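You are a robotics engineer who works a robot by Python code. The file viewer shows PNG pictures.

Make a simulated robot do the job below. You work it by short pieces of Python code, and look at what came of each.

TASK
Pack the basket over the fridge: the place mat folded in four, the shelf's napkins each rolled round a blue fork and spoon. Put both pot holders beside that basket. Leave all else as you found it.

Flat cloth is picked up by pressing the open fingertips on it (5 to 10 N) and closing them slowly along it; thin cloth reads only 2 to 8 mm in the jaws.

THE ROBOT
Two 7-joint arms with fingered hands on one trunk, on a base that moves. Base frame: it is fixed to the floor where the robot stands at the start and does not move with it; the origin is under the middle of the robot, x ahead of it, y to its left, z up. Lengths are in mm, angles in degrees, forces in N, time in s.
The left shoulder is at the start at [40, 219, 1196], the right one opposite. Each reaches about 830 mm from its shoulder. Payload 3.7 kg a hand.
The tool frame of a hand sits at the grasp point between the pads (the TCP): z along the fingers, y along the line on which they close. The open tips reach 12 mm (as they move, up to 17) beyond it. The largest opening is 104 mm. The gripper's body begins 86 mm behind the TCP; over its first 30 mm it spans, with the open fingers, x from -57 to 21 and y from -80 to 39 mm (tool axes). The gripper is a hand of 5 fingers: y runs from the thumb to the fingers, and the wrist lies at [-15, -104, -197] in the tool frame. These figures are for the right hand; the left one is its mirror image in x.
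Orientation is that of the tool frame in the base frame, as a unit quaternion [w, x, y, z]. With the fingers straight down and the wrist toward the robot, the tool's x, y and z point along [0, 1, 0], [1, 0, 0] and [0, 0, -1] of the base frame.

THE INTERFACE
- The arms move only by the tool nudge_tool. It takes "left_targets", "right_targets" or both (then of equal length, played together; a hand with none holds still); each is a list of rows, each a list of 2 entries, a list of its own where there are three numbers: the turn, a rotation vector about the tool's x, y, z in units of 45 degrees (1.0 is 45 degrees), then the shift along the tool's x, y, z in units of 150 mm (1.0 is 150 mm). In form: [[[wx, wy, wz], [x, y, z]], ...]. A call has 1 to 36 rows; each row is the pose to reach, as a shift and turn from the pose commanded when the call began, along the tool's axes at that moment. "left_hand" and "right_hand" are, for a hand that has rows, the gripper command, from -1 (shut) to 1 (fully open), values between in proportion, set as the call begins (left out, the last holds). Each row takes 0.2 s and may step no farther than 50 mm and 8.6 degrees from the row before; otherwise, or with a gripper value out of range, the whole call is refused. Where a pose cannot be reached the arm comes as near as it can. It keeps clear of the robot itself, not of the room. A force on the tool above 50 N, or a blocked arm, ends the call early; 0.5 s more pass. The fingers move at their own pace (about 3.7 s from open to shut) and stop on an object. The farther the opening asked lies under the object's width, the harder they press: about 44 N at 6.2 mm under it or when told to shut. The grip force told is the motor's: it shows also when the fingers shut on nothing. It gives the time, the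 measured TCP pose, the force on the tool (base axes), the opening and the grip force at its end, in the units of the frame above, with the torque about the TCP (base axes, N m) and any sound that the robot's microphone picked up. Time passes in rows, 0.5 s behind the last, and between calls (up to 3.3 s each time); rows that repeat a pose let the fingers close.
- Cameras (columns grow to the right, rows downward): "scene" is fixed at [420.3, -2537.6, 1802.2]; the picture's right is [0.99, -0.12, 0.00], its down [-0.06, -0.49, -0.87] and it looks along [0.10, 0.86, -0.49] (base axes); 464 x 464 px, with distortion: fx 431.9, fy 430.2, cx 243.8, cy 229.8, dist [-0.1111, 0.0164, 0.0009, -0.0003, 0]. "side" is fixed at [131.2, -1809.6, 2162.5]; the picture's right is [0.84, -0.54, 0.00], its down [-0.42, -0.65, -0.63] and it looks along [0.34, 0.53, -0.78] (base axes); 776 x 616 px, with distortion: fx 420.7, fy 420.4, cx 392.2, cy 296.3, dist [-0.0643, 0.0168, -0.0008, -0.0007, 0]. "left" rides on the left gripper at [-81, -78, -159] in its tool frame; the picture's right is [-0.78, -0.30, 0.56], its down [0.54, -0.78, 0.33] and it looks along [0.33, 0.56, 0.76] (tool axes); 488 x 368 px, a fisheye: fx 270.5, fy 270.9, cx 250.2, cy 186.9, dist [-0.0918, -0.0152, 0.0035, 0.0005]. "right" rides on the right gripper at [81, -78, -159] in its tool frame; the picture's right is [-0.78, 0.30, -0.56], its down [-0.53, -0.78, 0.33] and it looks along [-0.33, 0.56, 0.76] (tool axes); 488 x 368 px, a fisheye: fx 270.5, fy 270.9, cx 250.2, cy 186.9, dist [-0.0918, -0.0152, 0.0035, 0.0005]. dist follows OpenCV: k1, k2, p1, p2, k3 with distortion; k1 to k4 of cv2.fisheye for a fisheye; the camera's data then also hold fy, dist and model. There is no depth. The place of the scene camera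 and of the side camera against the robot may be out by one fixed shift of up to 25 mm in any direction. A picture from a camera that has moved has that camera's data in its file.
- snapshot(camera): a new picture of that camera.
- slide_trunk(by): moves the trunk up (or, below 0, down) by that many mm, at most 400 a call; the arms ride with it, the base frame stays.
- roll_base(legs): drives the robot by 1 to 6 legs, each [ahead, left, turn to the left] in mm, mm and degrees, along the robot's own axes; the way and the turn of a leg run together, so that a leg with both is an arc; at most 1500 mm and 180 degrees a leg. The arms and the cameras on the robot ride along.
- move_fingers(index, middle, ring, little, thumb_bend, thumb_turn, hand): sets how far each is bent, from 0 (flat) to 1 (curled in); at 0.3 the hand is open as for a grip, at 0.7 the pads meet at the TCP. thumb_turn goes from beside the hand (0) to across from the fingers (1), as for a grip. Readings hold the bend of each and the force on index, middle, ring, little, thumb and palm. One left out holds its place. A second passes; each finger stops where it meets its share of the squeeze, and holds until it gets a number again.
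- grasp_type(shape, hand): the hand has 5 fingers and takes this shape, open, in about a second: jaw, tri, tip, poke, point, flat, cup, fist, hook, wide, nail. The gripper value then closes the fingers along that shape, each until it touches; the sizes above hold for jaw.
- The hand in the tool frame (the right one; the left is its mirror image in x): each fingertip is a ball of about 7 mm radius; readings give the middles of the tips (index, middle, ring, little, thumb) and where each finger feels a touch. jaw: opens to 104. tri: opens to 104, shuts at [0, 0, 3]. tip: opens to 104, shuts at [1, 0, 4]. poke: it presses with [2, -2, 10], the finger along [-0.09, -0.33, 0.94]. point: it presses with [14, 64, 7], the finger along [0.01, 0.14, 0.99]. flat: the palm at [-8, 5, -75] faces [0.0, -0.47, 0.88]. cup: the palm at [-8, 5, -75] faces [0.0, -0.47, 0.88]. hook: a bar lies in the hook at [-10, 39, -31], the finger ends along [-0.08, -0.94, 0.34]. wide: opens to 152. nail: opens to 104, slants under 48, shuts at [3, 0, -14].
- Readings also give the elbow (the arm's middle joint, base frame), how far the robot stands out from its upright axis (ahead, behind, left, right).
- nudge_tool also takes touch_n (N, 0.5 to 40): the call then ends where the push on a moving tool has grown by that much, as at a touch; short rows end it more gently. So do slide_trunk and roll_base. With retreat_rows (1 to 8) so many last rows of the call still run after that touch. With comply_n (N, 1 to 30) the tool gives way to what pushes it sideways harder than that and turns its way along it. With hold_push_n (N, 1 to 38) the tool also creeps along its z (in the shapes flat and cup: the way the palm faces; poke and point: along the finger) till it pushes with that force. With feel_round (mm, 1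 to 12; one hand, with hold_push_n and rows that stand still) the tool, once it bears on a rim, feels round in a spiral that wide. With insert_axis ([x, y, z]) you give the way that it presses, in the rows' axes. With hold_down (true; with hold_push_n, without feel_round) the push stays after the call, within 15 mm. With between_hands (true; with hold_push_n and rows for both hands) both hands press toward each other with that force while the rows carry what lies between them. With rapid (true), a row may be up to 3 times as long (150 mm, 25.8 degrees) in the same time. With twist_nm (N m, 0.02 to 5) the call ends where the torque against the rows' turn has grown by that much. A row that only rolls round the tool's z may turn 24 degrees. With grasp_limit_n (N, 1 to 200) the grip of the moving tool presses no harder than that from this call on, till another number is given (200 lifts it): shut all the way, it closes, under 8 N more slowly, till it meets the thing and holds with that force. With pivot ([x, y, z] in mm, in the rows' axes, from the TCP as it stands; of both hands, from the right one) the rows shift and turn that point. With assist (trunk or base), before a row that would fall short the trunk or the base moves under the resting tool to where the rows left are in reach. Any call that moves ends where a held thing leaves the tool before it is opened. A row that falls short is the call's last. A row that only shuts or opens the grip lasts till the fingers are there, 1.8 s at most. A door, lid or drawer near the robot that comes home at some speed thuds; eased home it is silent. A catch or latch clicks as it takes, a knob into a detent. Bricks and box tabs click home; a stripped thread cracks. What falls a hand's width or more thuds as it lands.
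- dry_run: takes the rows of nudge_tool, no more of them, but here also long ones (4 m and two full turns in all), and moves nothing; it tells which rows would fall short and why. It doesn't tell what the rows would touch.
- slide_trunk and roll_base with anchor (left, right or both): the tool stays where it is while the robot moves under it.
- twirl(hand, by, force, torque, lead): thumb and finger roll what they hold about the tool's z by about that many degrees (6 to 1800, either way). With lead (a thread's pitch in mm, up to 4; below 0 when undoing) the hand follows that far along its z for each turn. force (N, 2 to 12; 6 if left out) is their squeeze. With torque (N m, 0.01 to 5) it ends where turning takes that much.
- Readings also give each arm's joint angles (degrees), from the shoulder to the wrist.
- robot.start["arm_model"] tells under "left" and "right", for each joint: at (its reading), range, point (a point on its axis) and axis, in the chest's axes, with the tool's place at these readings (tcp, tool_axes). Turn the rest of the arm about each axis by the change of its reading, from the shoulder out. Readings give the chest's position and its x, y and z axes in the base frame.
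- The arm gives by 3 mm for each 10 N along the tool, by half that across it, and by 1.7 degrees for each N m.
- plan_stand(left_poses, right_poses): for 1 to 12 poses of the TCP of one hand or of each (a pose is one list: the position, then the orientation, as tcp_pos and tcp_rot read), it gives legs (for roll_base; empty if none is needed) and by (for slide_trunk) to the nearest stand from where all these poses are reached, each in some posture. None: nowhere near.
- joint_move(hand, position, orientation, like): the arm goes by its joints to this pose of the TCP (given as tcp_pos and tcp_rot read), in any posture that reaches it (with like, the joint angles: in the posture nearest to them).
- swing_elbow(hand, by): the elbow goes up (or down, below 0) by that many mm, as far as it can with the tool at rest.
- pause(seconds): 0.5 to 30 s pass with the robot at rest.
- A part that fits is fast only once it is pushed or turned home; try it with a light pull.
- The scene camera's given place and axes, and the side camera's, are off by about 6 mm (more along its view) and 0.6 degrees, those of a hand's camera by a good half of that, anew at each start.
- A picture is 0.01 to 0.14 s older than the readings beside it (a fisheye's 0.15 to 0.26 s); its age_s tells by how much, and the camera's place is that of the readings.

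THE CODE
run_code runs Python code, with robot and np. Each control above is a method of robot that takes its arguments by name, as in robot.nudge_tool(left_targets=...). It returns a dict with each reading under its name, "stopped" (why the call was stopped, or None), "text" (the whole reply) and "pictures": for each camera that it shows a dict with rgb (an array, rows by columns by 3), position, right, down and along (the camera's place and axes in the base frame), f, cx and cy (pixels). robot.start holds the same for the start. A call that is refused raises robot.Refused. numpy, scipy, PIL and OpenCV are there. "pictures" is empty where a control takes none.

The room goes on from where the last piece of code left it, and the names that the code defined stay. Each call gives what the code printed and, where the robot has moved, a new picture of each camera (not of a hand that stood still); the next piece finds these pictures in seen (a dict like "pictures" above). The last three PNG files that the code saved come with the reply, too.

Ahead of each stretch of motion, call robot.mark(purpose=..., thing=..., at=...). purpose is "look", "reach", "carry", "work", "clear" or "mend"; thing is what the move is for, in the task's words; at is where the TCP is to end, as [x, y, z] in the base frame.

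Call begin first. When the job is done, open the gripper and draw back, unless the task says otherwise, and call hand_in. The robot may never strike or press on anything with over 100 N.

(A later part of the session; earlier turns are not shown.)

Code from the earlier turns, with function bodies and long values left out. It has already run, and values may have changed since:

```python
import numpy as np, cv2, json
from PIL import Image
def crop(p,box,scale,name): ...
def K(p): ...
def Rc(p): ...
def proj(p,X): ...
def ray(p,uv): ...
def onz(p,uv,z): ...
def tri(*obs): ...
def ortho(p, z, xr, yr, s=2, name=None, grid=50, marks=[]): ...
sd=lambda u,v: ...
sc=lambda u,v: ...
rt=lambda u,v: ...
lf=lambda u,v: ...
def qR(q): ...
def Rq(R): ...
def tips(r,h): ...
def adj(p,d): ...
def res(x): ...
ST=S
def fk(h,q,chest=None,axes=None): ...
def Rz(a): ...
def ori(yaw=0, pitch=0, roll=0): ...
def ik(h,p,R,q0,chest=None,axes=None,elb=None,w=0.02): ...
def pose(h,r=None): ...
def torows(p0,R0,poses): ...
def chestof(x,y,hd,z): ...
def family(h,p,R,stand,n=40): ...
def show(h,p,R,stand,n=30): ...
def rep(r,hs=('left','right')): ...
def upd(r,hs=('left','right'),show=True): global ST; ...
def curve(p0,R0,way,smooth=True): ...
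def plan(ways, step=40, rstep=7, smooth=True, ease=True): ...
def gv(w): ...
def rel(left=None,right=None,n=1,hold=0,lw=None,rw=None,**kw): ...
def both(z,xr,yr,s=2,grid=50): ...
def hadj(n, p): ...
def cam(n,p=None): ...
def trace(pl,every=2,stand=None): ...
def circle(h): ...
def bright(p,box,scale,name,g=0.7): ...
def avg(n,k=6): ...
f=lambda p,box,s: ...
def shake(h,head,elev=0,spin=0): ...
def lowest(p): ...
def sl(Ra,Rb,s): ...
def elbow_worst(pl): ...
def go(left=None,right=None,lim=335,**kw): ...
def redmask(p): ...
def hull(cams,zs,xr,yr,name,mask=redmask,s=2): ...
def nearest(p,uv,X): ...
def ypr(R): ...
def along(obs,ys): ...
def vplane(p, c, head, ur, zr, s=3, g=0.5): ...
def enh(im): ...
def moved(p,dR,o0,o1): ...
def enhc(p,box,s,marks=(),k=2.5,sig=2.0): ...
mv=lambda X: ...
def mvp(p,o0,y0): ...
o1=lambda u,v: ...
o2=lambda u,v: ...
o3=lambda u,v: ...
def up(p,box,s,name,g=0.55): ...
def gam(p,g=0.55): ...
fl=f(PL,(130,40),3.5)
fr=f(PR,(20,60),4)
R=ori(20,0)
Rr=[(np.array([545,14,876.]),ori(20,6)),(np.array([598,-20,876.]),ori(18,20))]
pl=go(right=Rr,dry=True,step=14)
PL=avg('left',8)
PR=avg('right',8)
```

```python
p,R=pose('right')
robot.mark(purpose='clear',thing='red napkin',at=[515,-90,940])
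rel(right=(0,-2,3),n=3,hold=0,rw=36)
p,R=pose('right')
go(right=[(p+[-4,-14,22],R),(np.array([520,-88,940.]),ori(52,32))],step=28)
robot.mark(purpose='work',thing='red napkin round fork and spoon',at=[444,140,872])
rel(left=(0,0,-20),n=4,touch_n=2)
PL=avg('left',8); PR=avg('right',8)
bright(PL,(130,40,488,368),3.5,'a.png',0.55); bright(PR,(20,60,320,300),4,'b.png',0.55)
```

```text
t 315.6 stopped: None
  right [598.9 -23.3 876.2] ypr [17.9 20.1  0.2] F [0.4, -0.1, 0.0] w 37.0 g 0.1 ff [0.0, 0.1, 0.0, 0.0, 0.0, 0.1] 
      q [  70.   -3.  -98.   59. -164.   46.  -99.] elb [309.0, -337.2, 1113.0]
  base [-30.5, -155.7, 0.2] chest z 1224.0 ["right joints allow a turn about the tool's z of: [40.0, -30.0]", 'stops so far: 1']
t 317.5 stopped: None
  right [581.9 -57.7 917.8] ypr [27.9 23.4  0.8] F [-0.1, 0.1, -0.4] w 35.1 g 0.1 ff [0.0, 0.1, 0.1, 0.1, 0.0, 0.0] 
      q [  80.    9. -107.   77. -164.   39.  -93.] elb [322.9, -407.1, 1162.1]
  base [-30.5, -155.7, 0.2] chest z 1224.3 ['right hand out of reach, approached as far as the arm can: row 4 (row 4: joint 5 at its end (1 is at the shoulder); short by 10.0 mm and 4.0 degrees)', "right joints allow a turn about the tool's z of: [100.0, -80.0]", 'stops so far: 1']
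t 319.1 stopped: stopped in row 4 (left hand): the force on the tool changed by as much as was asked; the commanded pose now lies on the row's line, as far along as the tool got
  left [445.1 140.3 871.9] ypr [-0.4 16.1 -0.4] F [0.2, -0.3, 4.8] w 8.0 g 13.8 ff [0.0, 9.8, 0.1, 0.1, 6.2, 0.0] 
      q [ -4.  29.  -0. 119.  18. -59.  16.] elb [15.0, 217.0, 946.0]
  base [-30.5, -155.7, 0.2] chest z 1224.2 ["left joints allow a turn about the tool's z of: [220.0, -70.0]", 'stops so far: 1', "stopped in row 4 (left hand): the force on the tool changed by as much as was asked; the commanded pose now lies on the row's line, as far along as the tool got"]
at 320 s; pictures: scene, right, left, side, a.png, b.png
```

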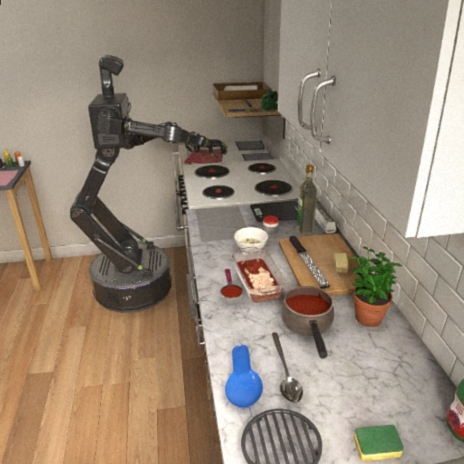

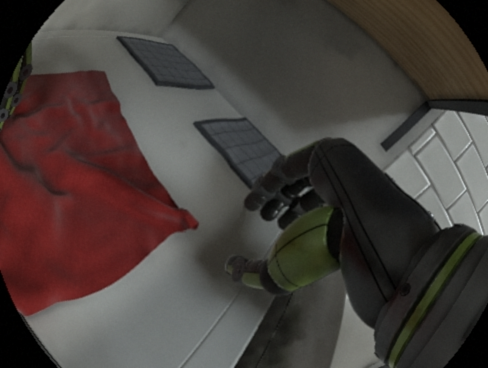

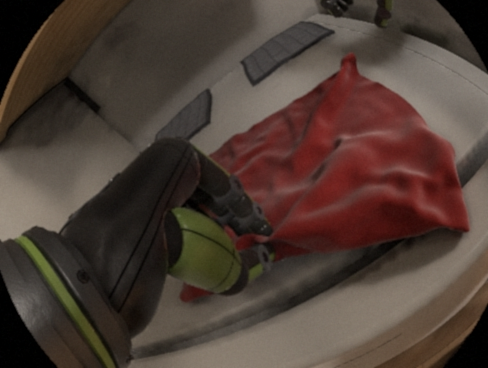

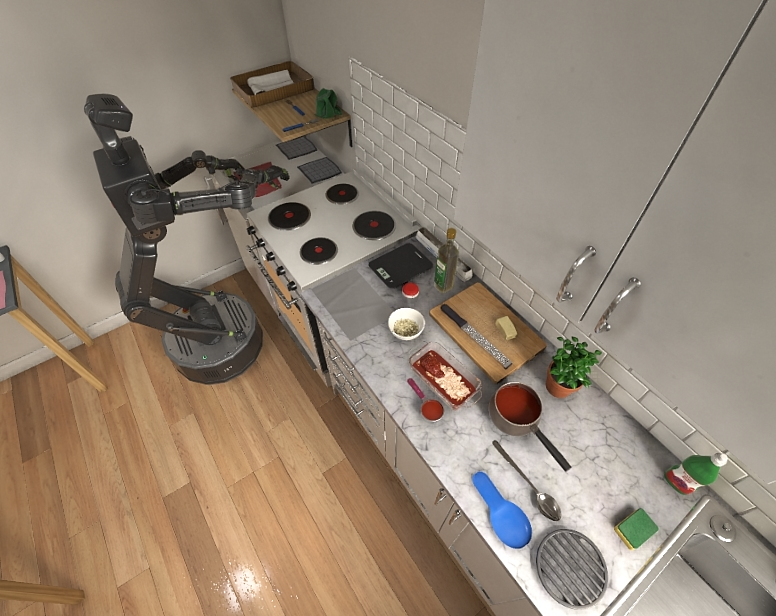

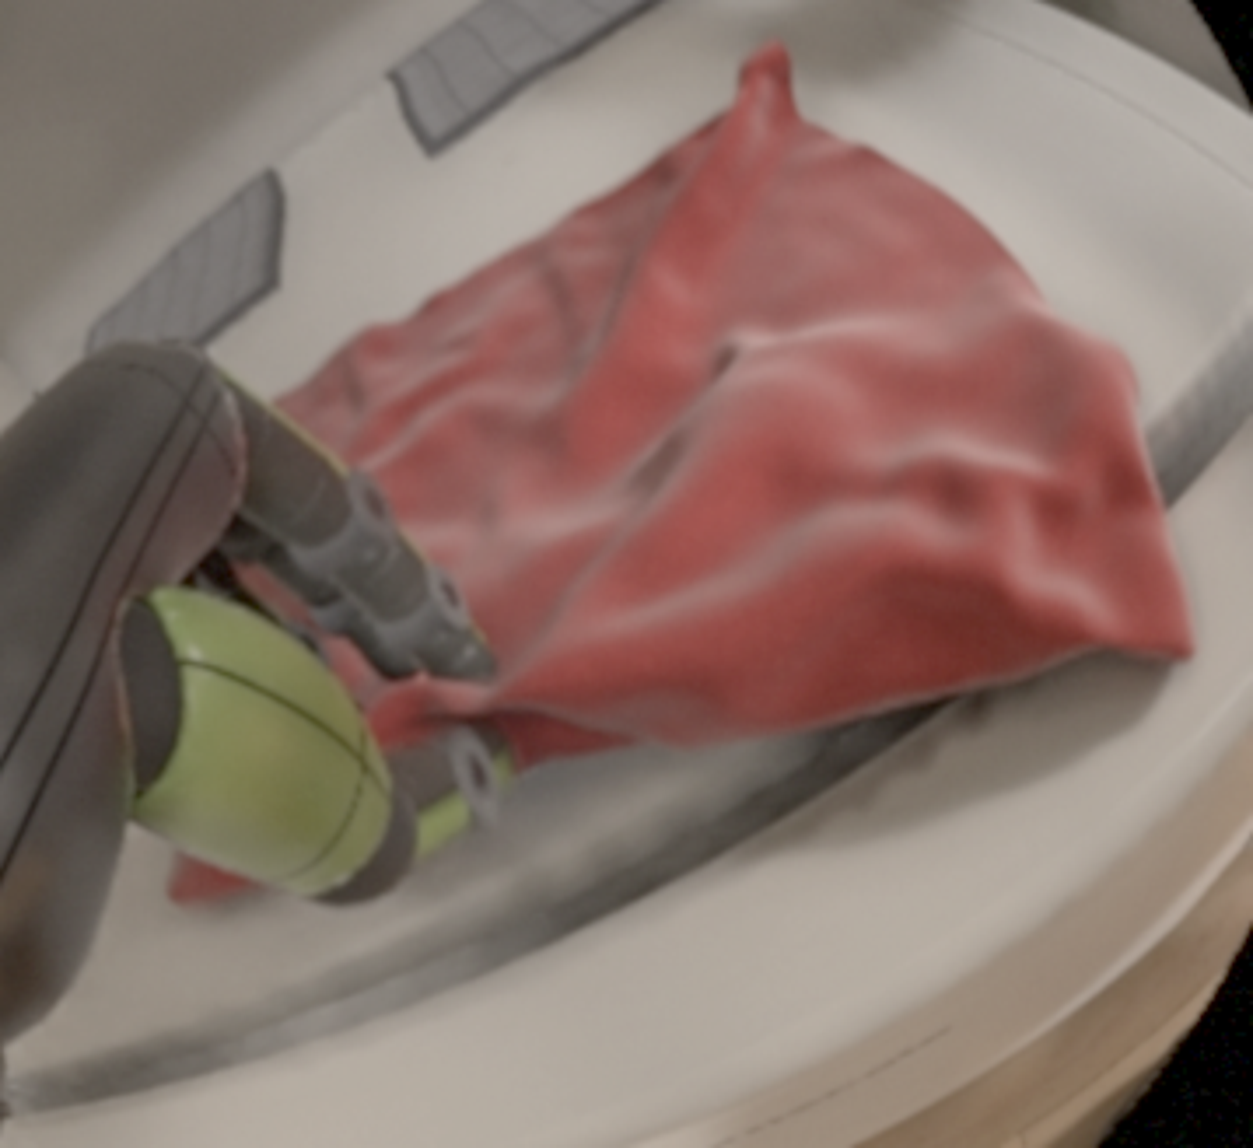

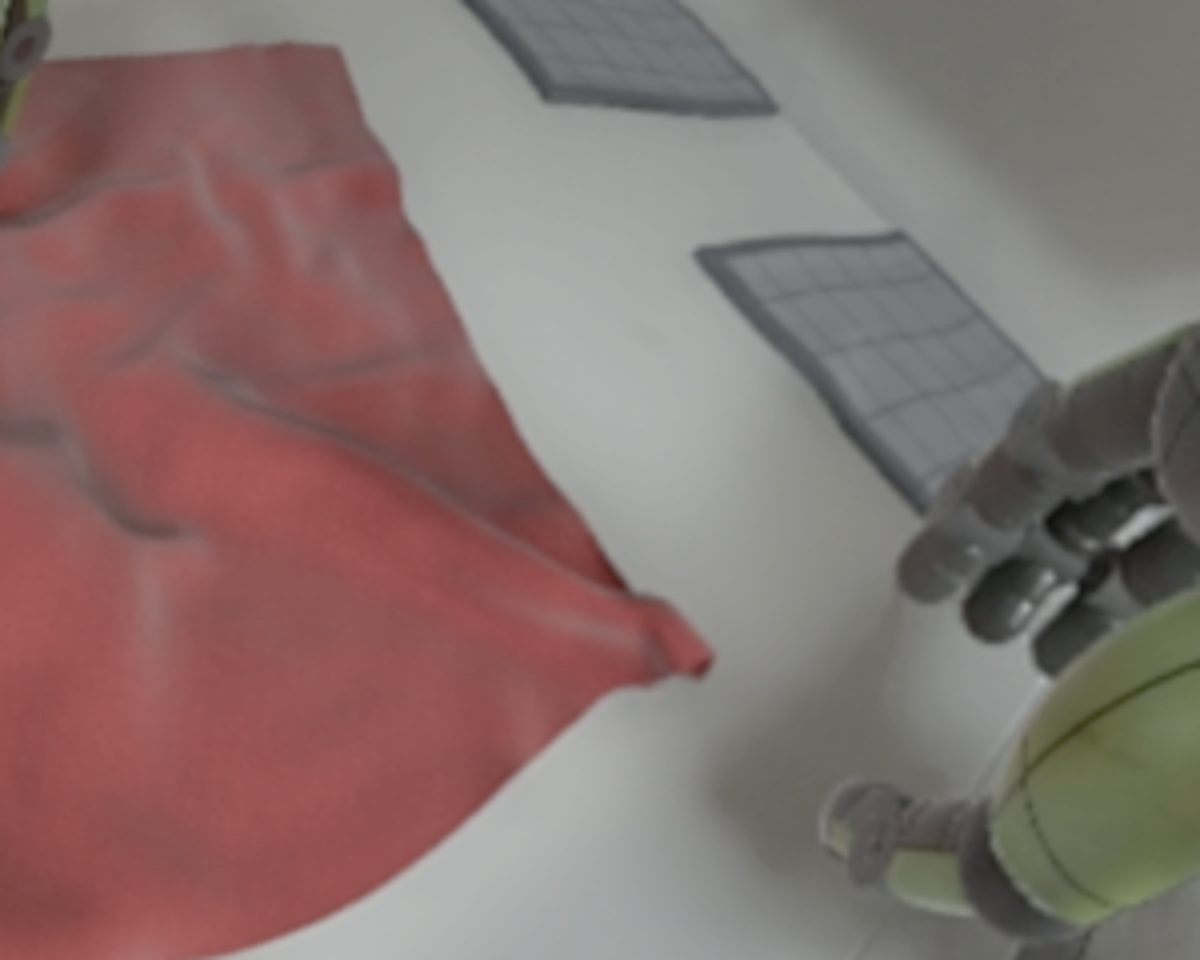

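```python
print(tips(ST,'left').round(1),ST['left_touch'],ST['left_fingertips'])
PL=avg('left',16); PR=avg('right',12)
ortho(gam(PL),865,(340,660),(-80,300),3,'a.png'); ortho(gam(PR),860,(340,660),(-80,300),3,'b.png');
PS=avg('side',24); u=proj(PS,np.array([[480,100,860.]]))[0]; bS=(int(u[0]-35),int(u[1]-30),int(u[0]+35),int(u[1]+30)); Image.fromarray(enhc(PS,bS,13)).save('c.png')
```

```text
[[447.3 135.3 870.3]
 [464.8 152.2 867.5]
 [450.1 167.7 874. ]
 [445.5 183.  884.6]
 [431.8 139.5 866.9]] [None, [7.8, 17.5, 16.6], None, None, [0.8, -10.0, 4.3]] [[-5.0, 1.7, 2.2], [12.1, 17.6, 9.6], [27.4, 5.2, -0.9], [42.6, 3.6, -12.5], [-0.9, -14.2, 1.1]]
at 325 s; pictures: a.png, b.png, c.png
```

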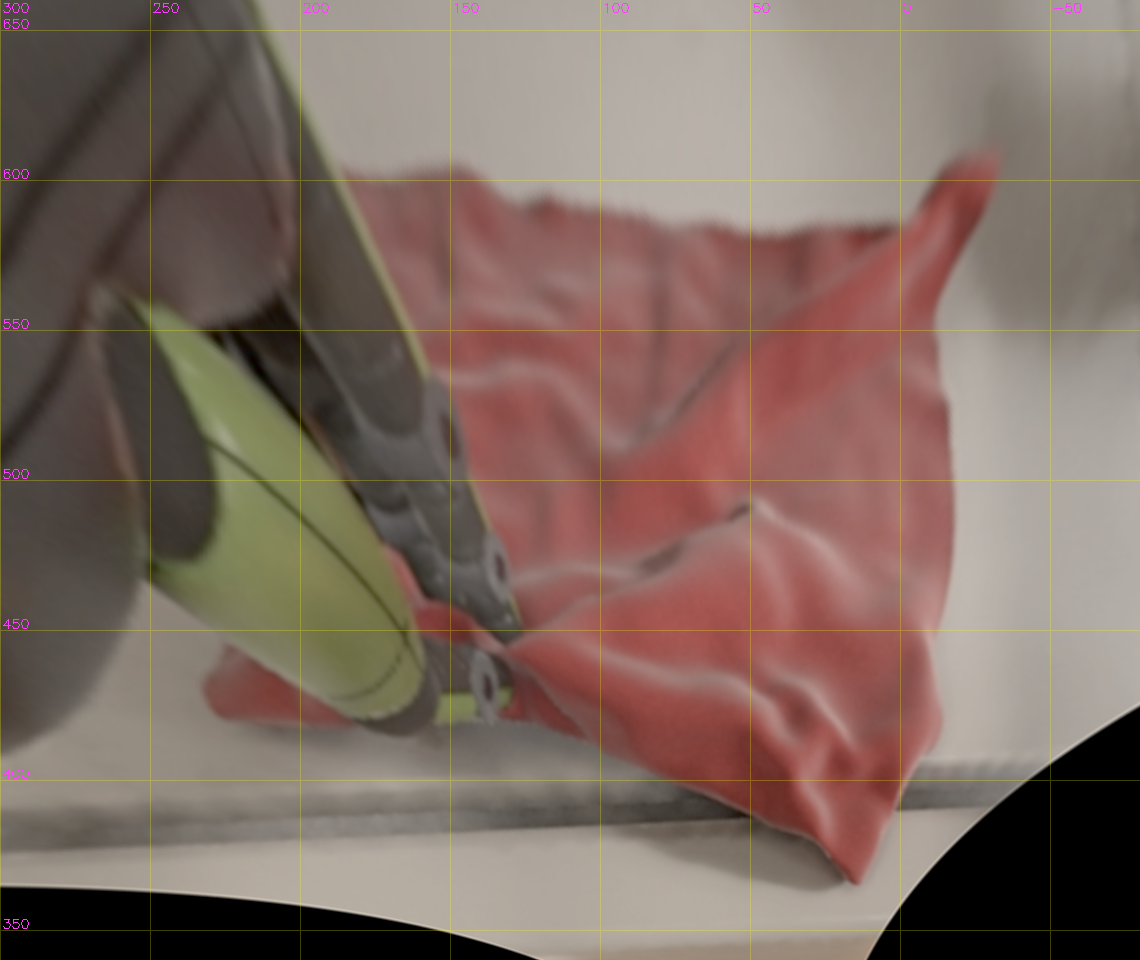

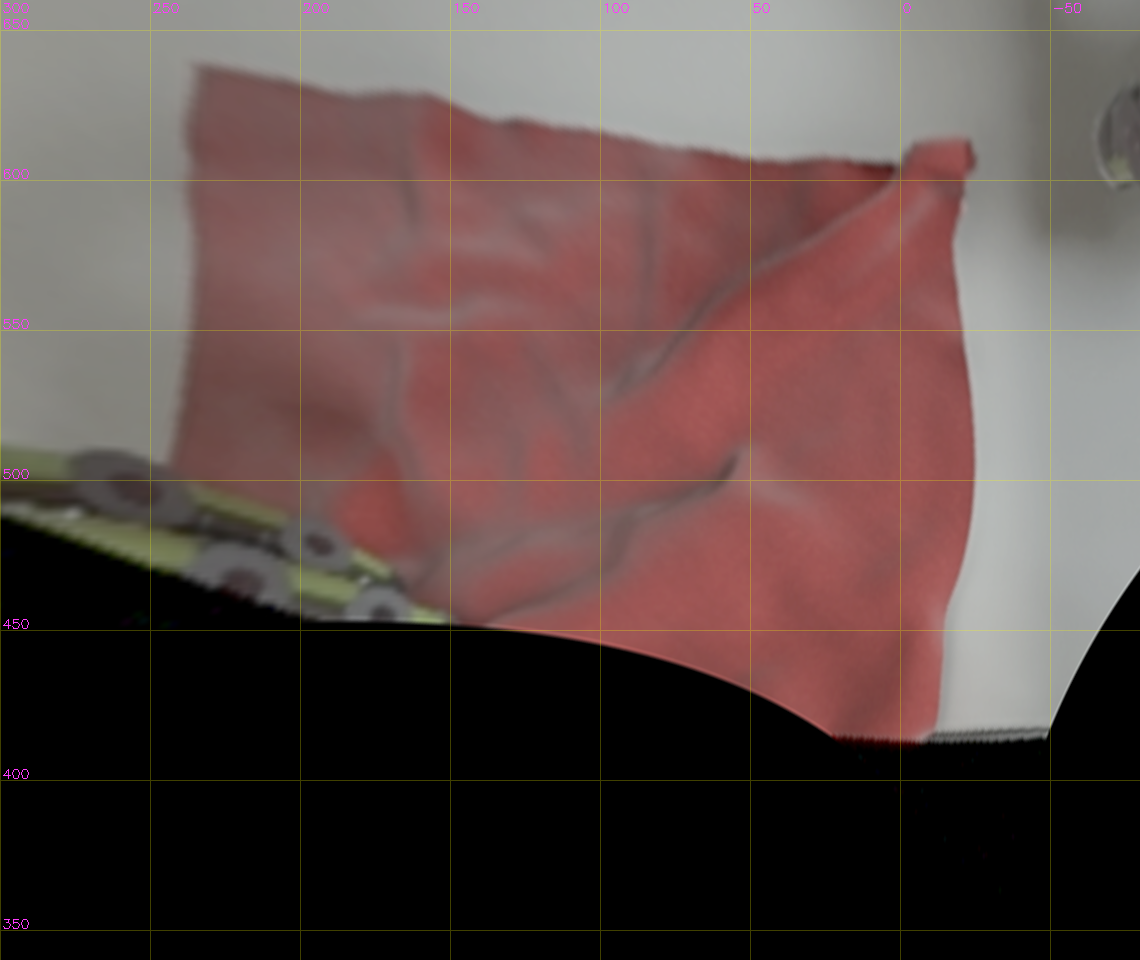

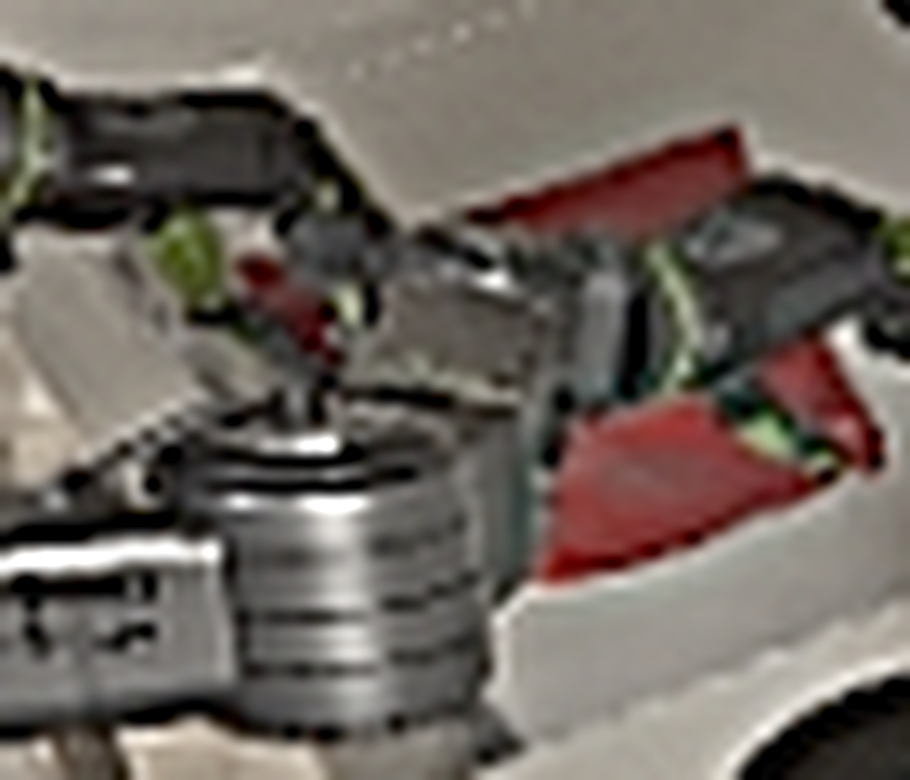

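```python
print(robot.start['right_joint angles'],robot.start['left_joint angles'])
robot.mark(purpose='clear',thing='red napkin',at=[445,140,930])
rel(left=(0,0,6),n=4,hold=1,lw=50)
p,R=pose('left')
go(left=[(p+[0,0,22],R),(np.array([447,140,932.]),ori(0,0))],step=20)
PL=avg('left',16)
ortho(gam(PL),860,(340,660),(-80,300),3,'a.png'); up(PL,(170,60,488,368),4,'b.png')
```

```text
[129.2, 43.4, -76.8, 109.0, -83.3, 102.9, -113.0] [34.9, 22.2, -4.4, 109.0, 22.2, -104.1, 11.3]
t 326.5 stopped: None
  left [444.9 140.2 875.6] ypr [-0.3 15.8 -0.4] F [-0.3, -0.3, 0.1] w 49.6 g 0.1 ff [0.1, 0.0, 0.0, 0.0, 0.1, 0.0] 
      q [ -4.  29.  -0. 119.  18. -60.  16.] elb [16.9, 218.0, 947.0]
  base [-30.5, -155.7, 0.2] chest z 1224.2 ["left joints allow a turn about the tool's z of: [220.0, -70.0]", 'stops so far: 1']
t 328.0 stopped: None
  left [446.4 139.7 931.8] ypr [-0.   0.1  0.2] F [-0.1, -0.3, 0.4] w 49.6 g 0.0 ff [0.0, 0.0, 0.0, 0.0, 0.0, 0.0] 
      q [ 16.  33.  -5. 118.  28. -90.  18.] elb [104.8, 237.0, 974.0]
  base [-30.5, -155.7, 0.2] chest z 1224.0 ["left joints allow a turn about the tool's z of: [200.0, -90.0]", 'stops so far: 1']
at 328 s; pictures: scene, left, side, a.png, b.png
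```

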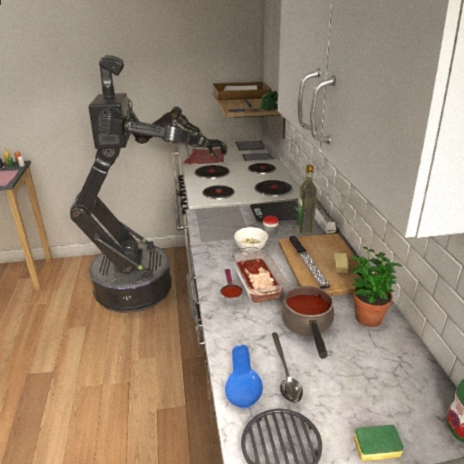

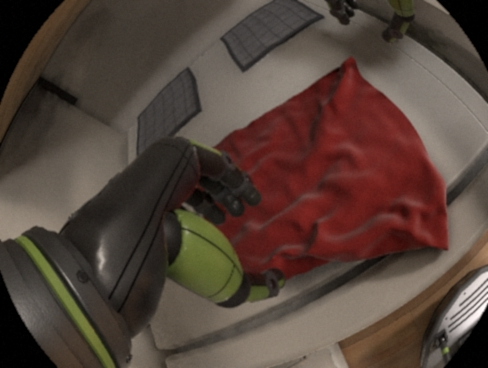

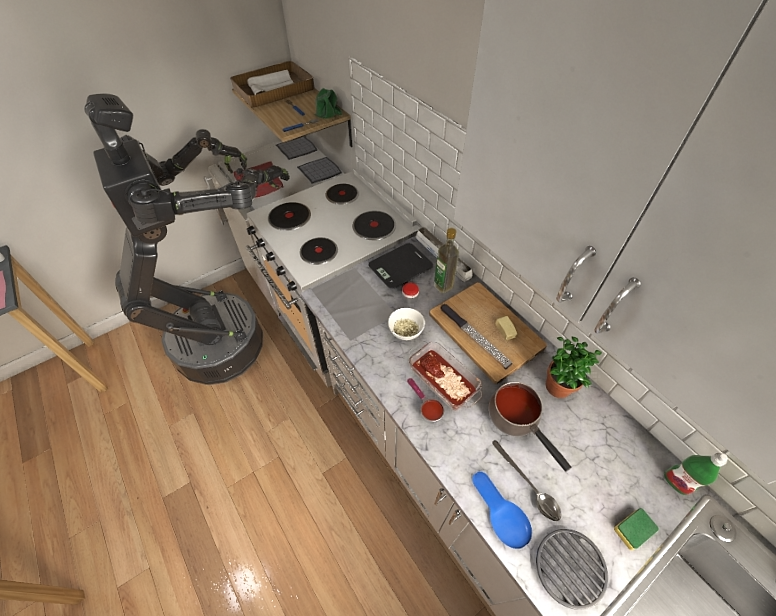

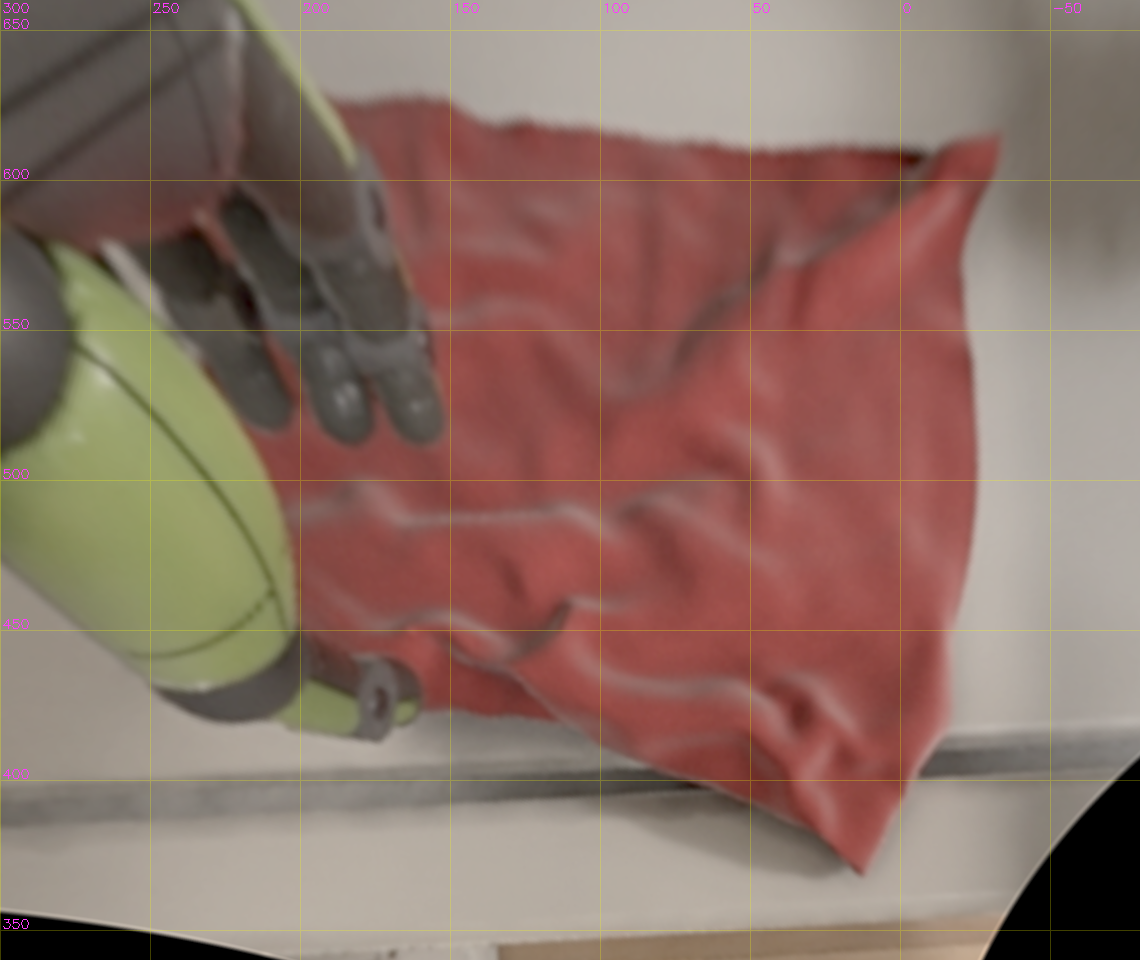

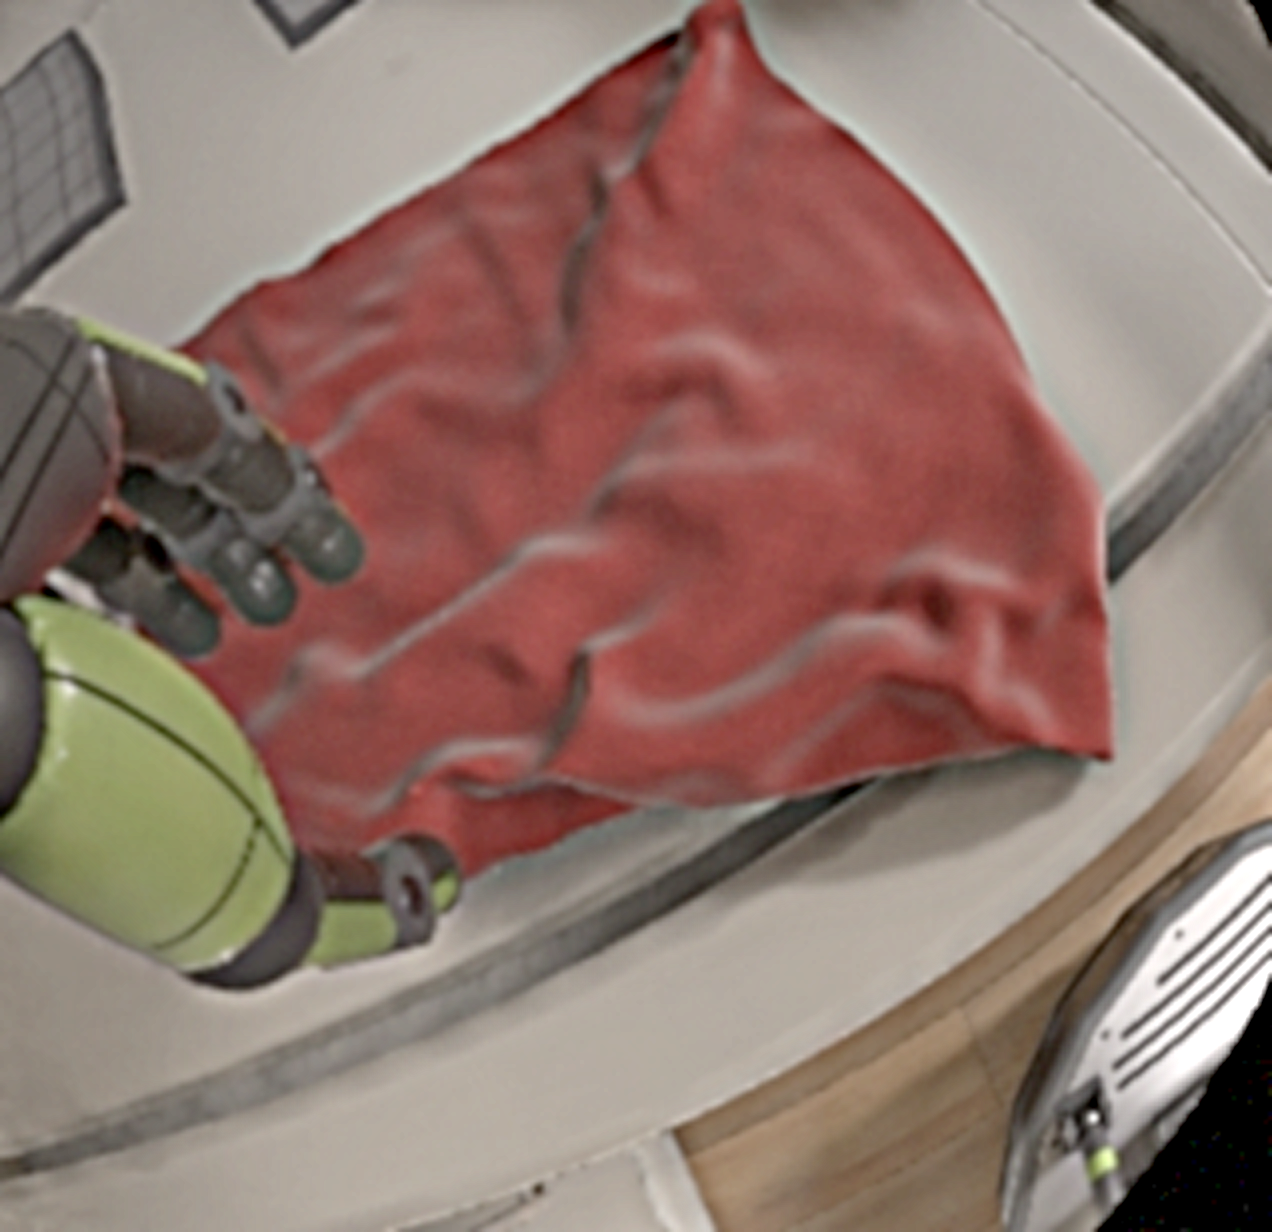

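```python
R=ori(0,0)
robot.mark(purpose='mend',thing='fork and spoon under the red napkin',at=[458,146,865])
go(left=[(np.array([458,146,884.]),R)],lw=74,step=14)
rel(left=(0,0,-26),n=4,touch_n=2.5)
print(tips(ST,'left').round())
PL=avg('left',8); up(PL,(170,60,488,368),4,'b.png')
```

```text
t 329.4 stopped: None
  left [458.3 146.1 884.2] ypr [-0.2 -0.2 -0.3] F [0.1, -0.1, 0.6] w 74.3 g 0.0 ff [0.1, 0.0, 0.0, 0.1, 0.0, 0.0] 
      q [ 12.  32.  -6. 111.  27. -81.  16.] elb [92.0, 230.1, 965.0]
  base [-30.5, -155.7, 0.2] chest z 1224.0 ["left joints allow a turn about the tool's z of: [200.0, -120.0]", 'stops so far: 1']
t 331.2 stopped: stopped in row 4 (left hand): the force on the tool changed by as much as was asked; the commanded pose now lies on the row's line, as far along as the tool got
  left [458.8 146.  861.1] ypr [-0.2  0.1 -0.2] F [-0.2, -0.4, 1.8] w 74.2 g 0.1 ff [0.0, 0.1, 0.0, 0.1, 0.1, 0.1] 
      q [ 10.  31.  -6. 109.  25. -77.  15.] elb [83.1, 226.9, 960.0]
  base [-30.5, -155.7, 0.2] chest z 1224.0 ["left joints allow a turn about the tool's z of: [190.0, -210.0]", 'stops so far: 1', "stopped in row 4 (left hand): the force on the tool changed by as much as was asked; the commanded pose now lies on the row's line, as far along as the tool got"]
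[[503. 141. 857.]
 [502. 157. 858.]
 [503. 173. 861.]
 [505. 189. 875.]
 [414. 146. 857.]]
at 331 s; pictures: scene, left, side, b.png
```

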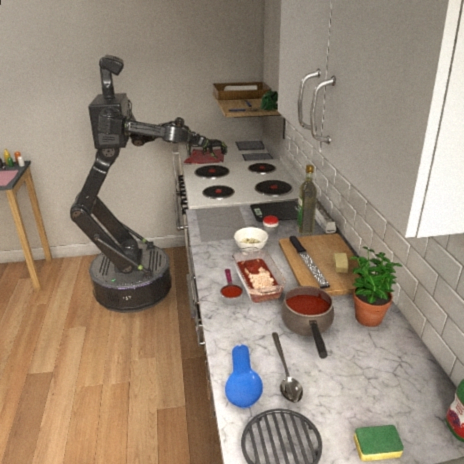

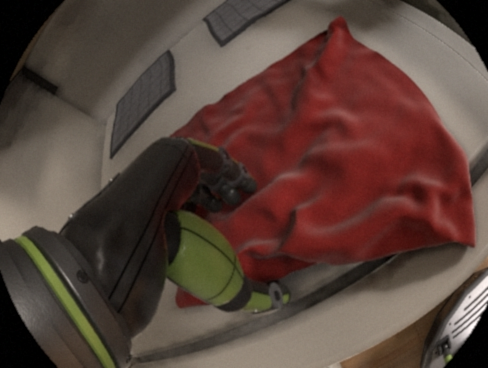

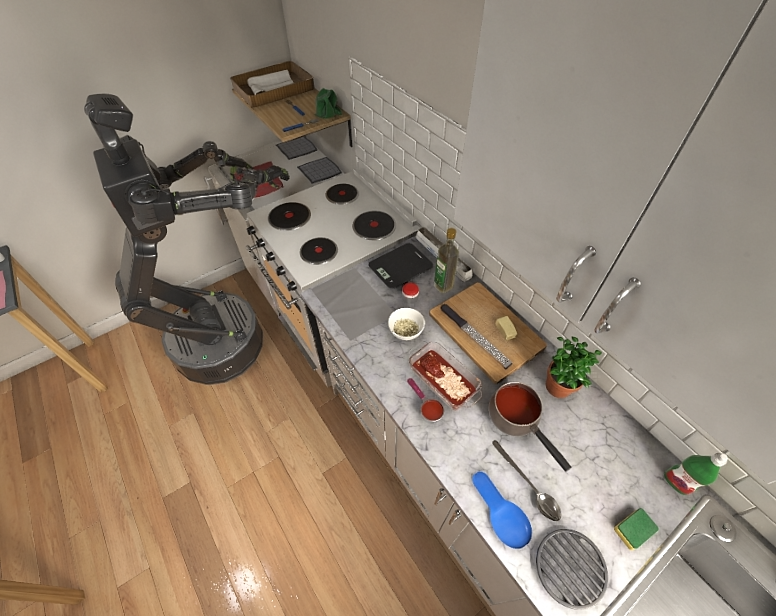

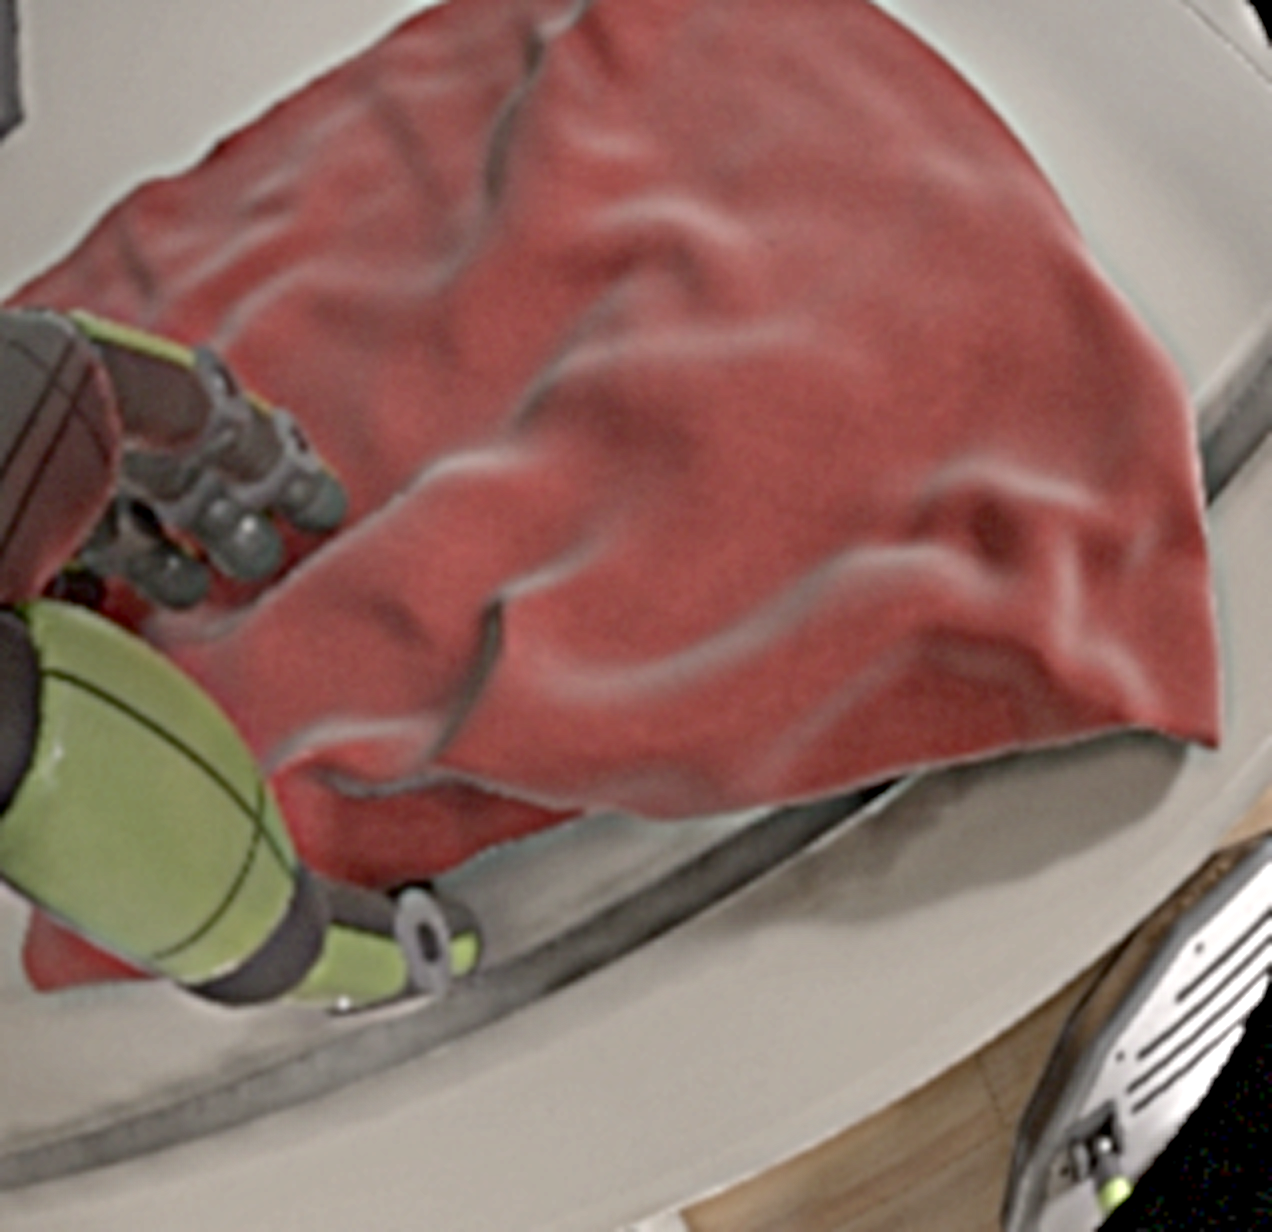

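```python
rel(left=(0,0,0),hold=12,hold_push_n=2,lw=16,grasp_limit_n=12)
print(tips(ST,'left').round(1),ST['left_touch'])
PL=avg('left',12); up(PL,(170,60,488,368),4,'b.png'); ortho(gam(PL),860,(340,660),(-80,300),3,'a.png');
```

```text
t 334.9 stopped: None
  left [458.4 146.3 862.7] ypr [-0.1 -0.2 -0.3] F [0.4, -0.1, 1.9] w 21.6 g 12.1 ff [6.0, 0.1, 1.0, 0.1, 11.2, 0.0] 
      q [ 11.  31.  -6. 109.  25. -78.  15.] elb [84.1, 226.8, 961.0]
  base [-30.5, -155.7, 0.2] chest z 1224.0 ["left joints allow a turn about the tool's z of: [190.0, -210.0]", 'stops so far: 1']
[[476.5 140.1 857.5]
 [475.7 157.3 857.3]
 [472.2 173.7 861.5]
 [469.4 188.  874.5]
 [432.  145.4 859.1]] [[-7.0, 14.7, 4.9], None, [25.8, 8.1, 2.4], None, [-0.5, -21.7, 3.8]]
at 335 s; pictures: scene, left, side, b.png, a.png
```

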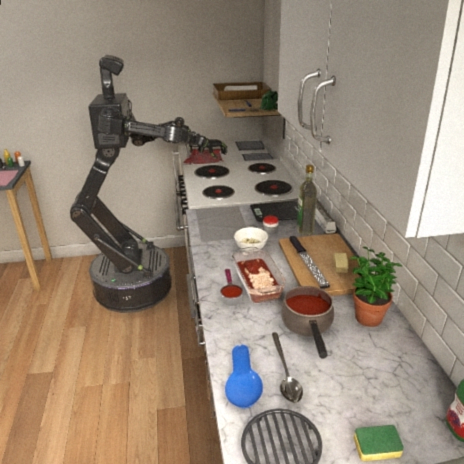

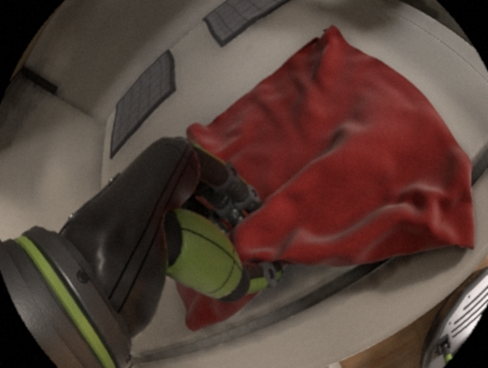

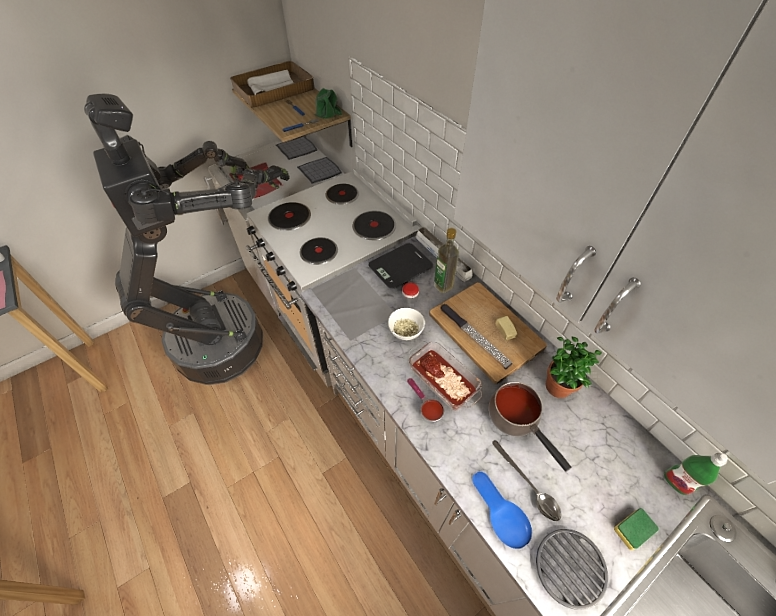

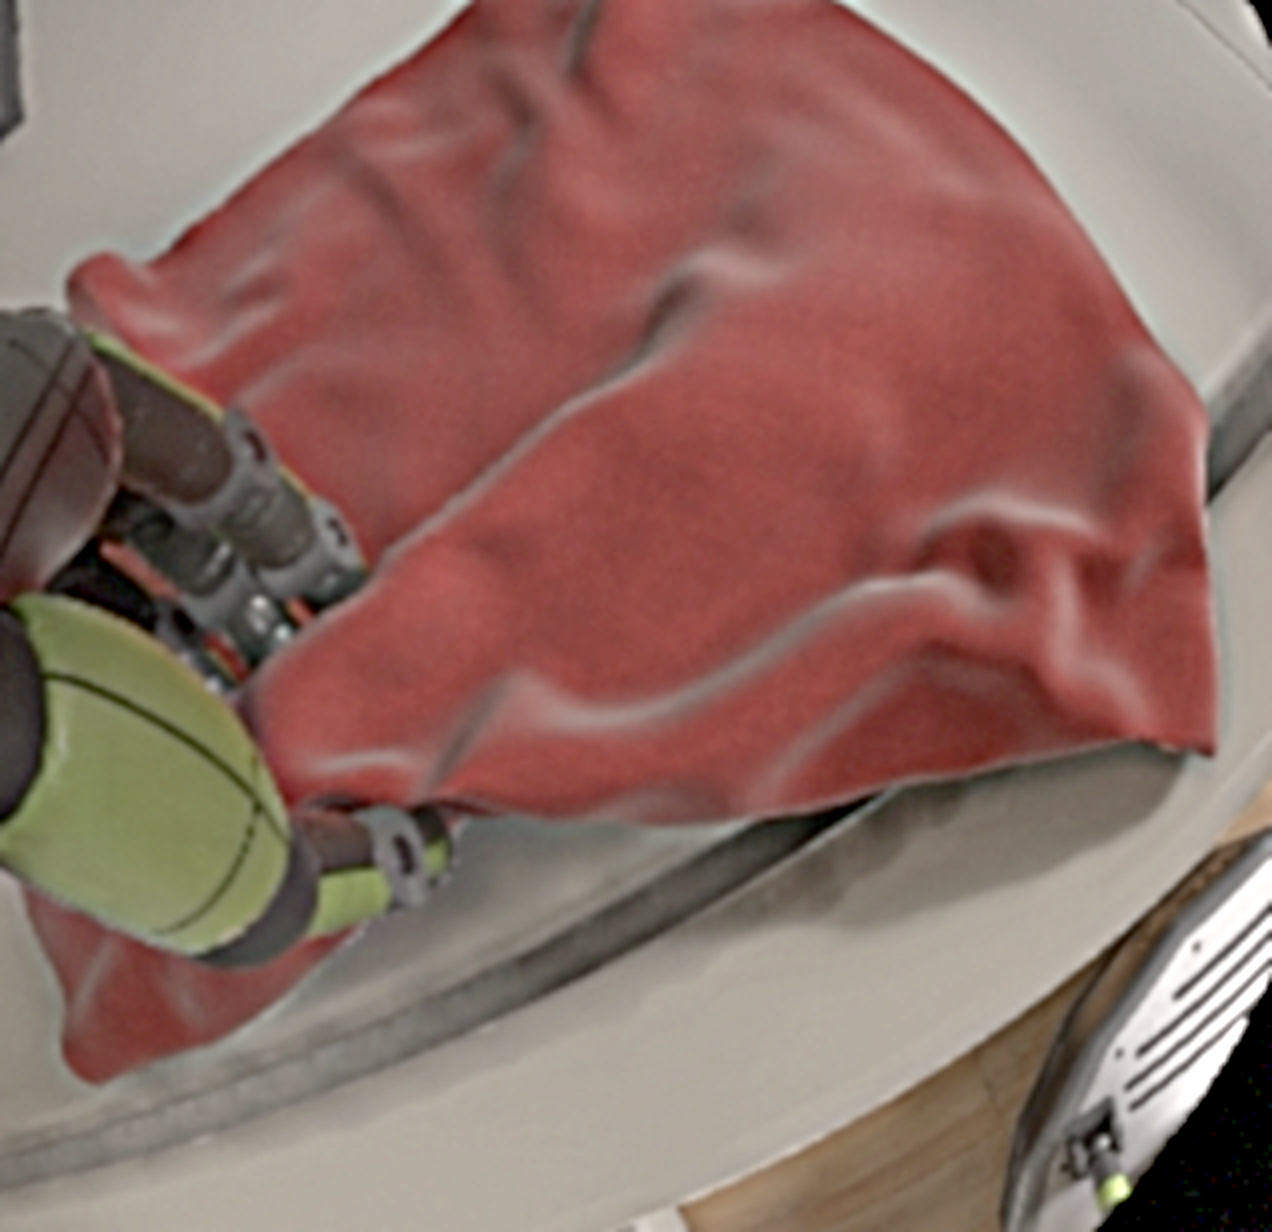

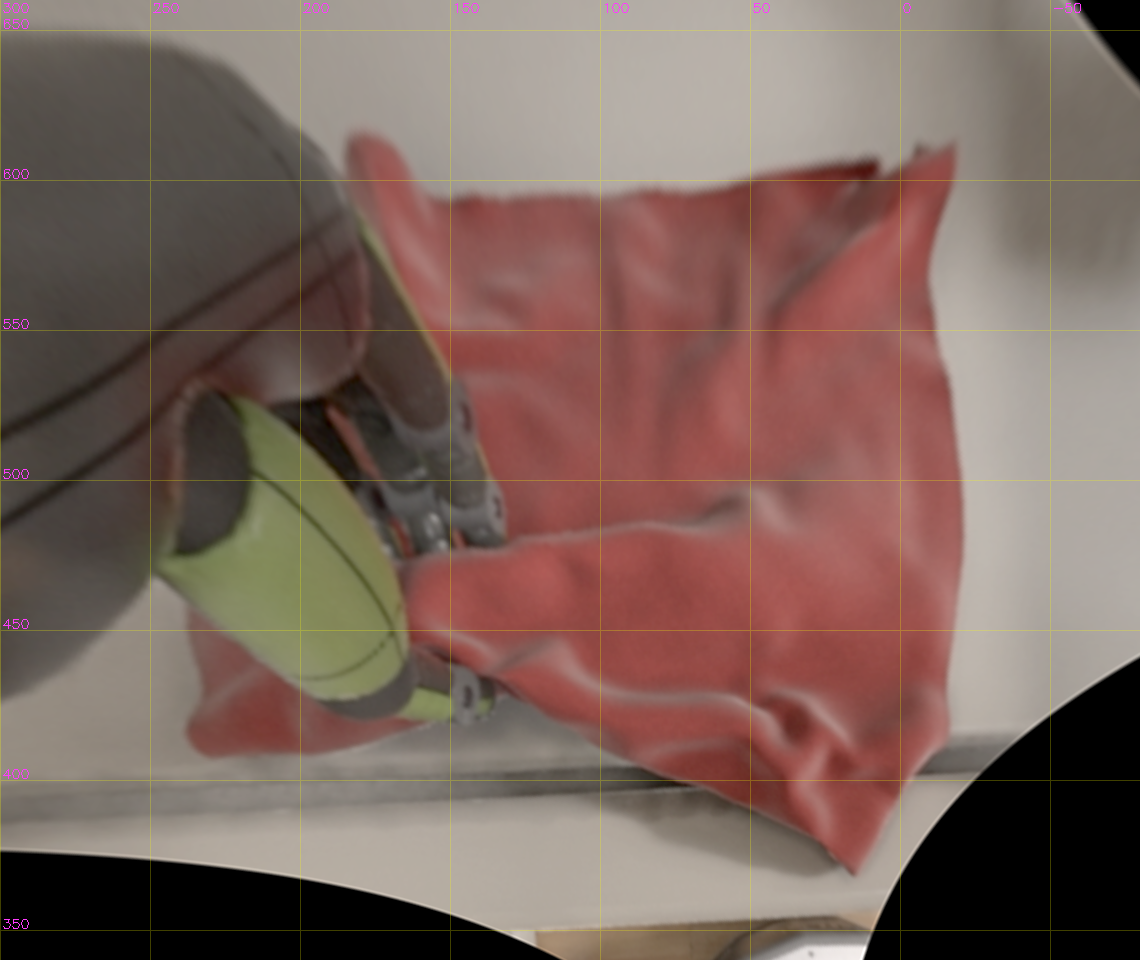

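```python
R=ori(0,0)
robot.mark(purpose='mend',thing='red napkin round fork and spoon',at=[472,146,874])
rel(left=(0,0,20),n=3)
print(ST['left_touch'],ST['left_fingertips'])
if ST['left_width']>9:
    go(left=[(np.array([440,146,915.]),R),(np.array([420,146,945.]),R),(np.array([440,146,908.]),R),(np.array([474,146,882.]),R)],step=18,hold=1)
PL=avg('left',12); up(PL,(170,60,488,368),4,'b.png'); ortho(gam(PL),860,(340,660),(-80,300),3,'a.png'); print(ST['left_touch'],ST['left_fingertips'])
```

```text
t 335.9 stopped: None
  left [457.7 145.8 882. ] ypr [-0.1 -0.2 -0.3] F [0.1, -0.3, -0.6] w 21.6 g 11.7 ff [6.6, 0.2, 1.1, 0.1, 9.2, 0.0] 
      q [ 12.  32.  -6. 111.  26. -81.  16.] elb [90.9, 230.0, 965.0]
  base [-30.5, -155.7, 0.2] chest z 1224.0 ["left joints allow a turn about the tool's z of: [200.0, -120.0]", 'stops so far: 1']
[[-7.0, 13.7, 5.1], None, [26.8, 8.2, 1.2], None, [-1.0, -21.5, 3.9]] [[-6.1, 18.1, 5.2], [11.1, 17.3, 5.3], [27.4, 13.8, 1.0], [41.6, 10.9, -12.1], [-0.9, -26.4, 3.7]]
t 338.4 stopped: None
  left [474.4 146.4 882. ] ypr [-0.1 -0.   0.2] F [0.2, -0.3, 0.2] w 8.8 g 1.2 ff [0.0, 0.1, 0.0, 0.0, 0.0, 0.1] 
      q [ 15.  31.  -7. 108.  26. -80.  15.] elb [105.0, 227.1, 967.9]
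  base [-30.5, -155.7, 0.2] chest z 1224.0 ["left joints allow a turn about the tool's z of: [190.0, -200.0]", 'stops so far: 1']
Traceback (most recent call last):
  File "code136", line 7, in <module>
    PL=avg('left',12); up(PL,(170,60,488,368),4,'b.png'); ortho(gam(PL),860,(340,660),(-80,300),3,'a.png'); print(ST['left_touch'],ST['left_fingertips'])
                                                                                                                  ~~^^^^^^^^^^^^^^
KeyError: 'left_touch'
at 339 s; pictures: scene, left, side, b.png, a.png
```

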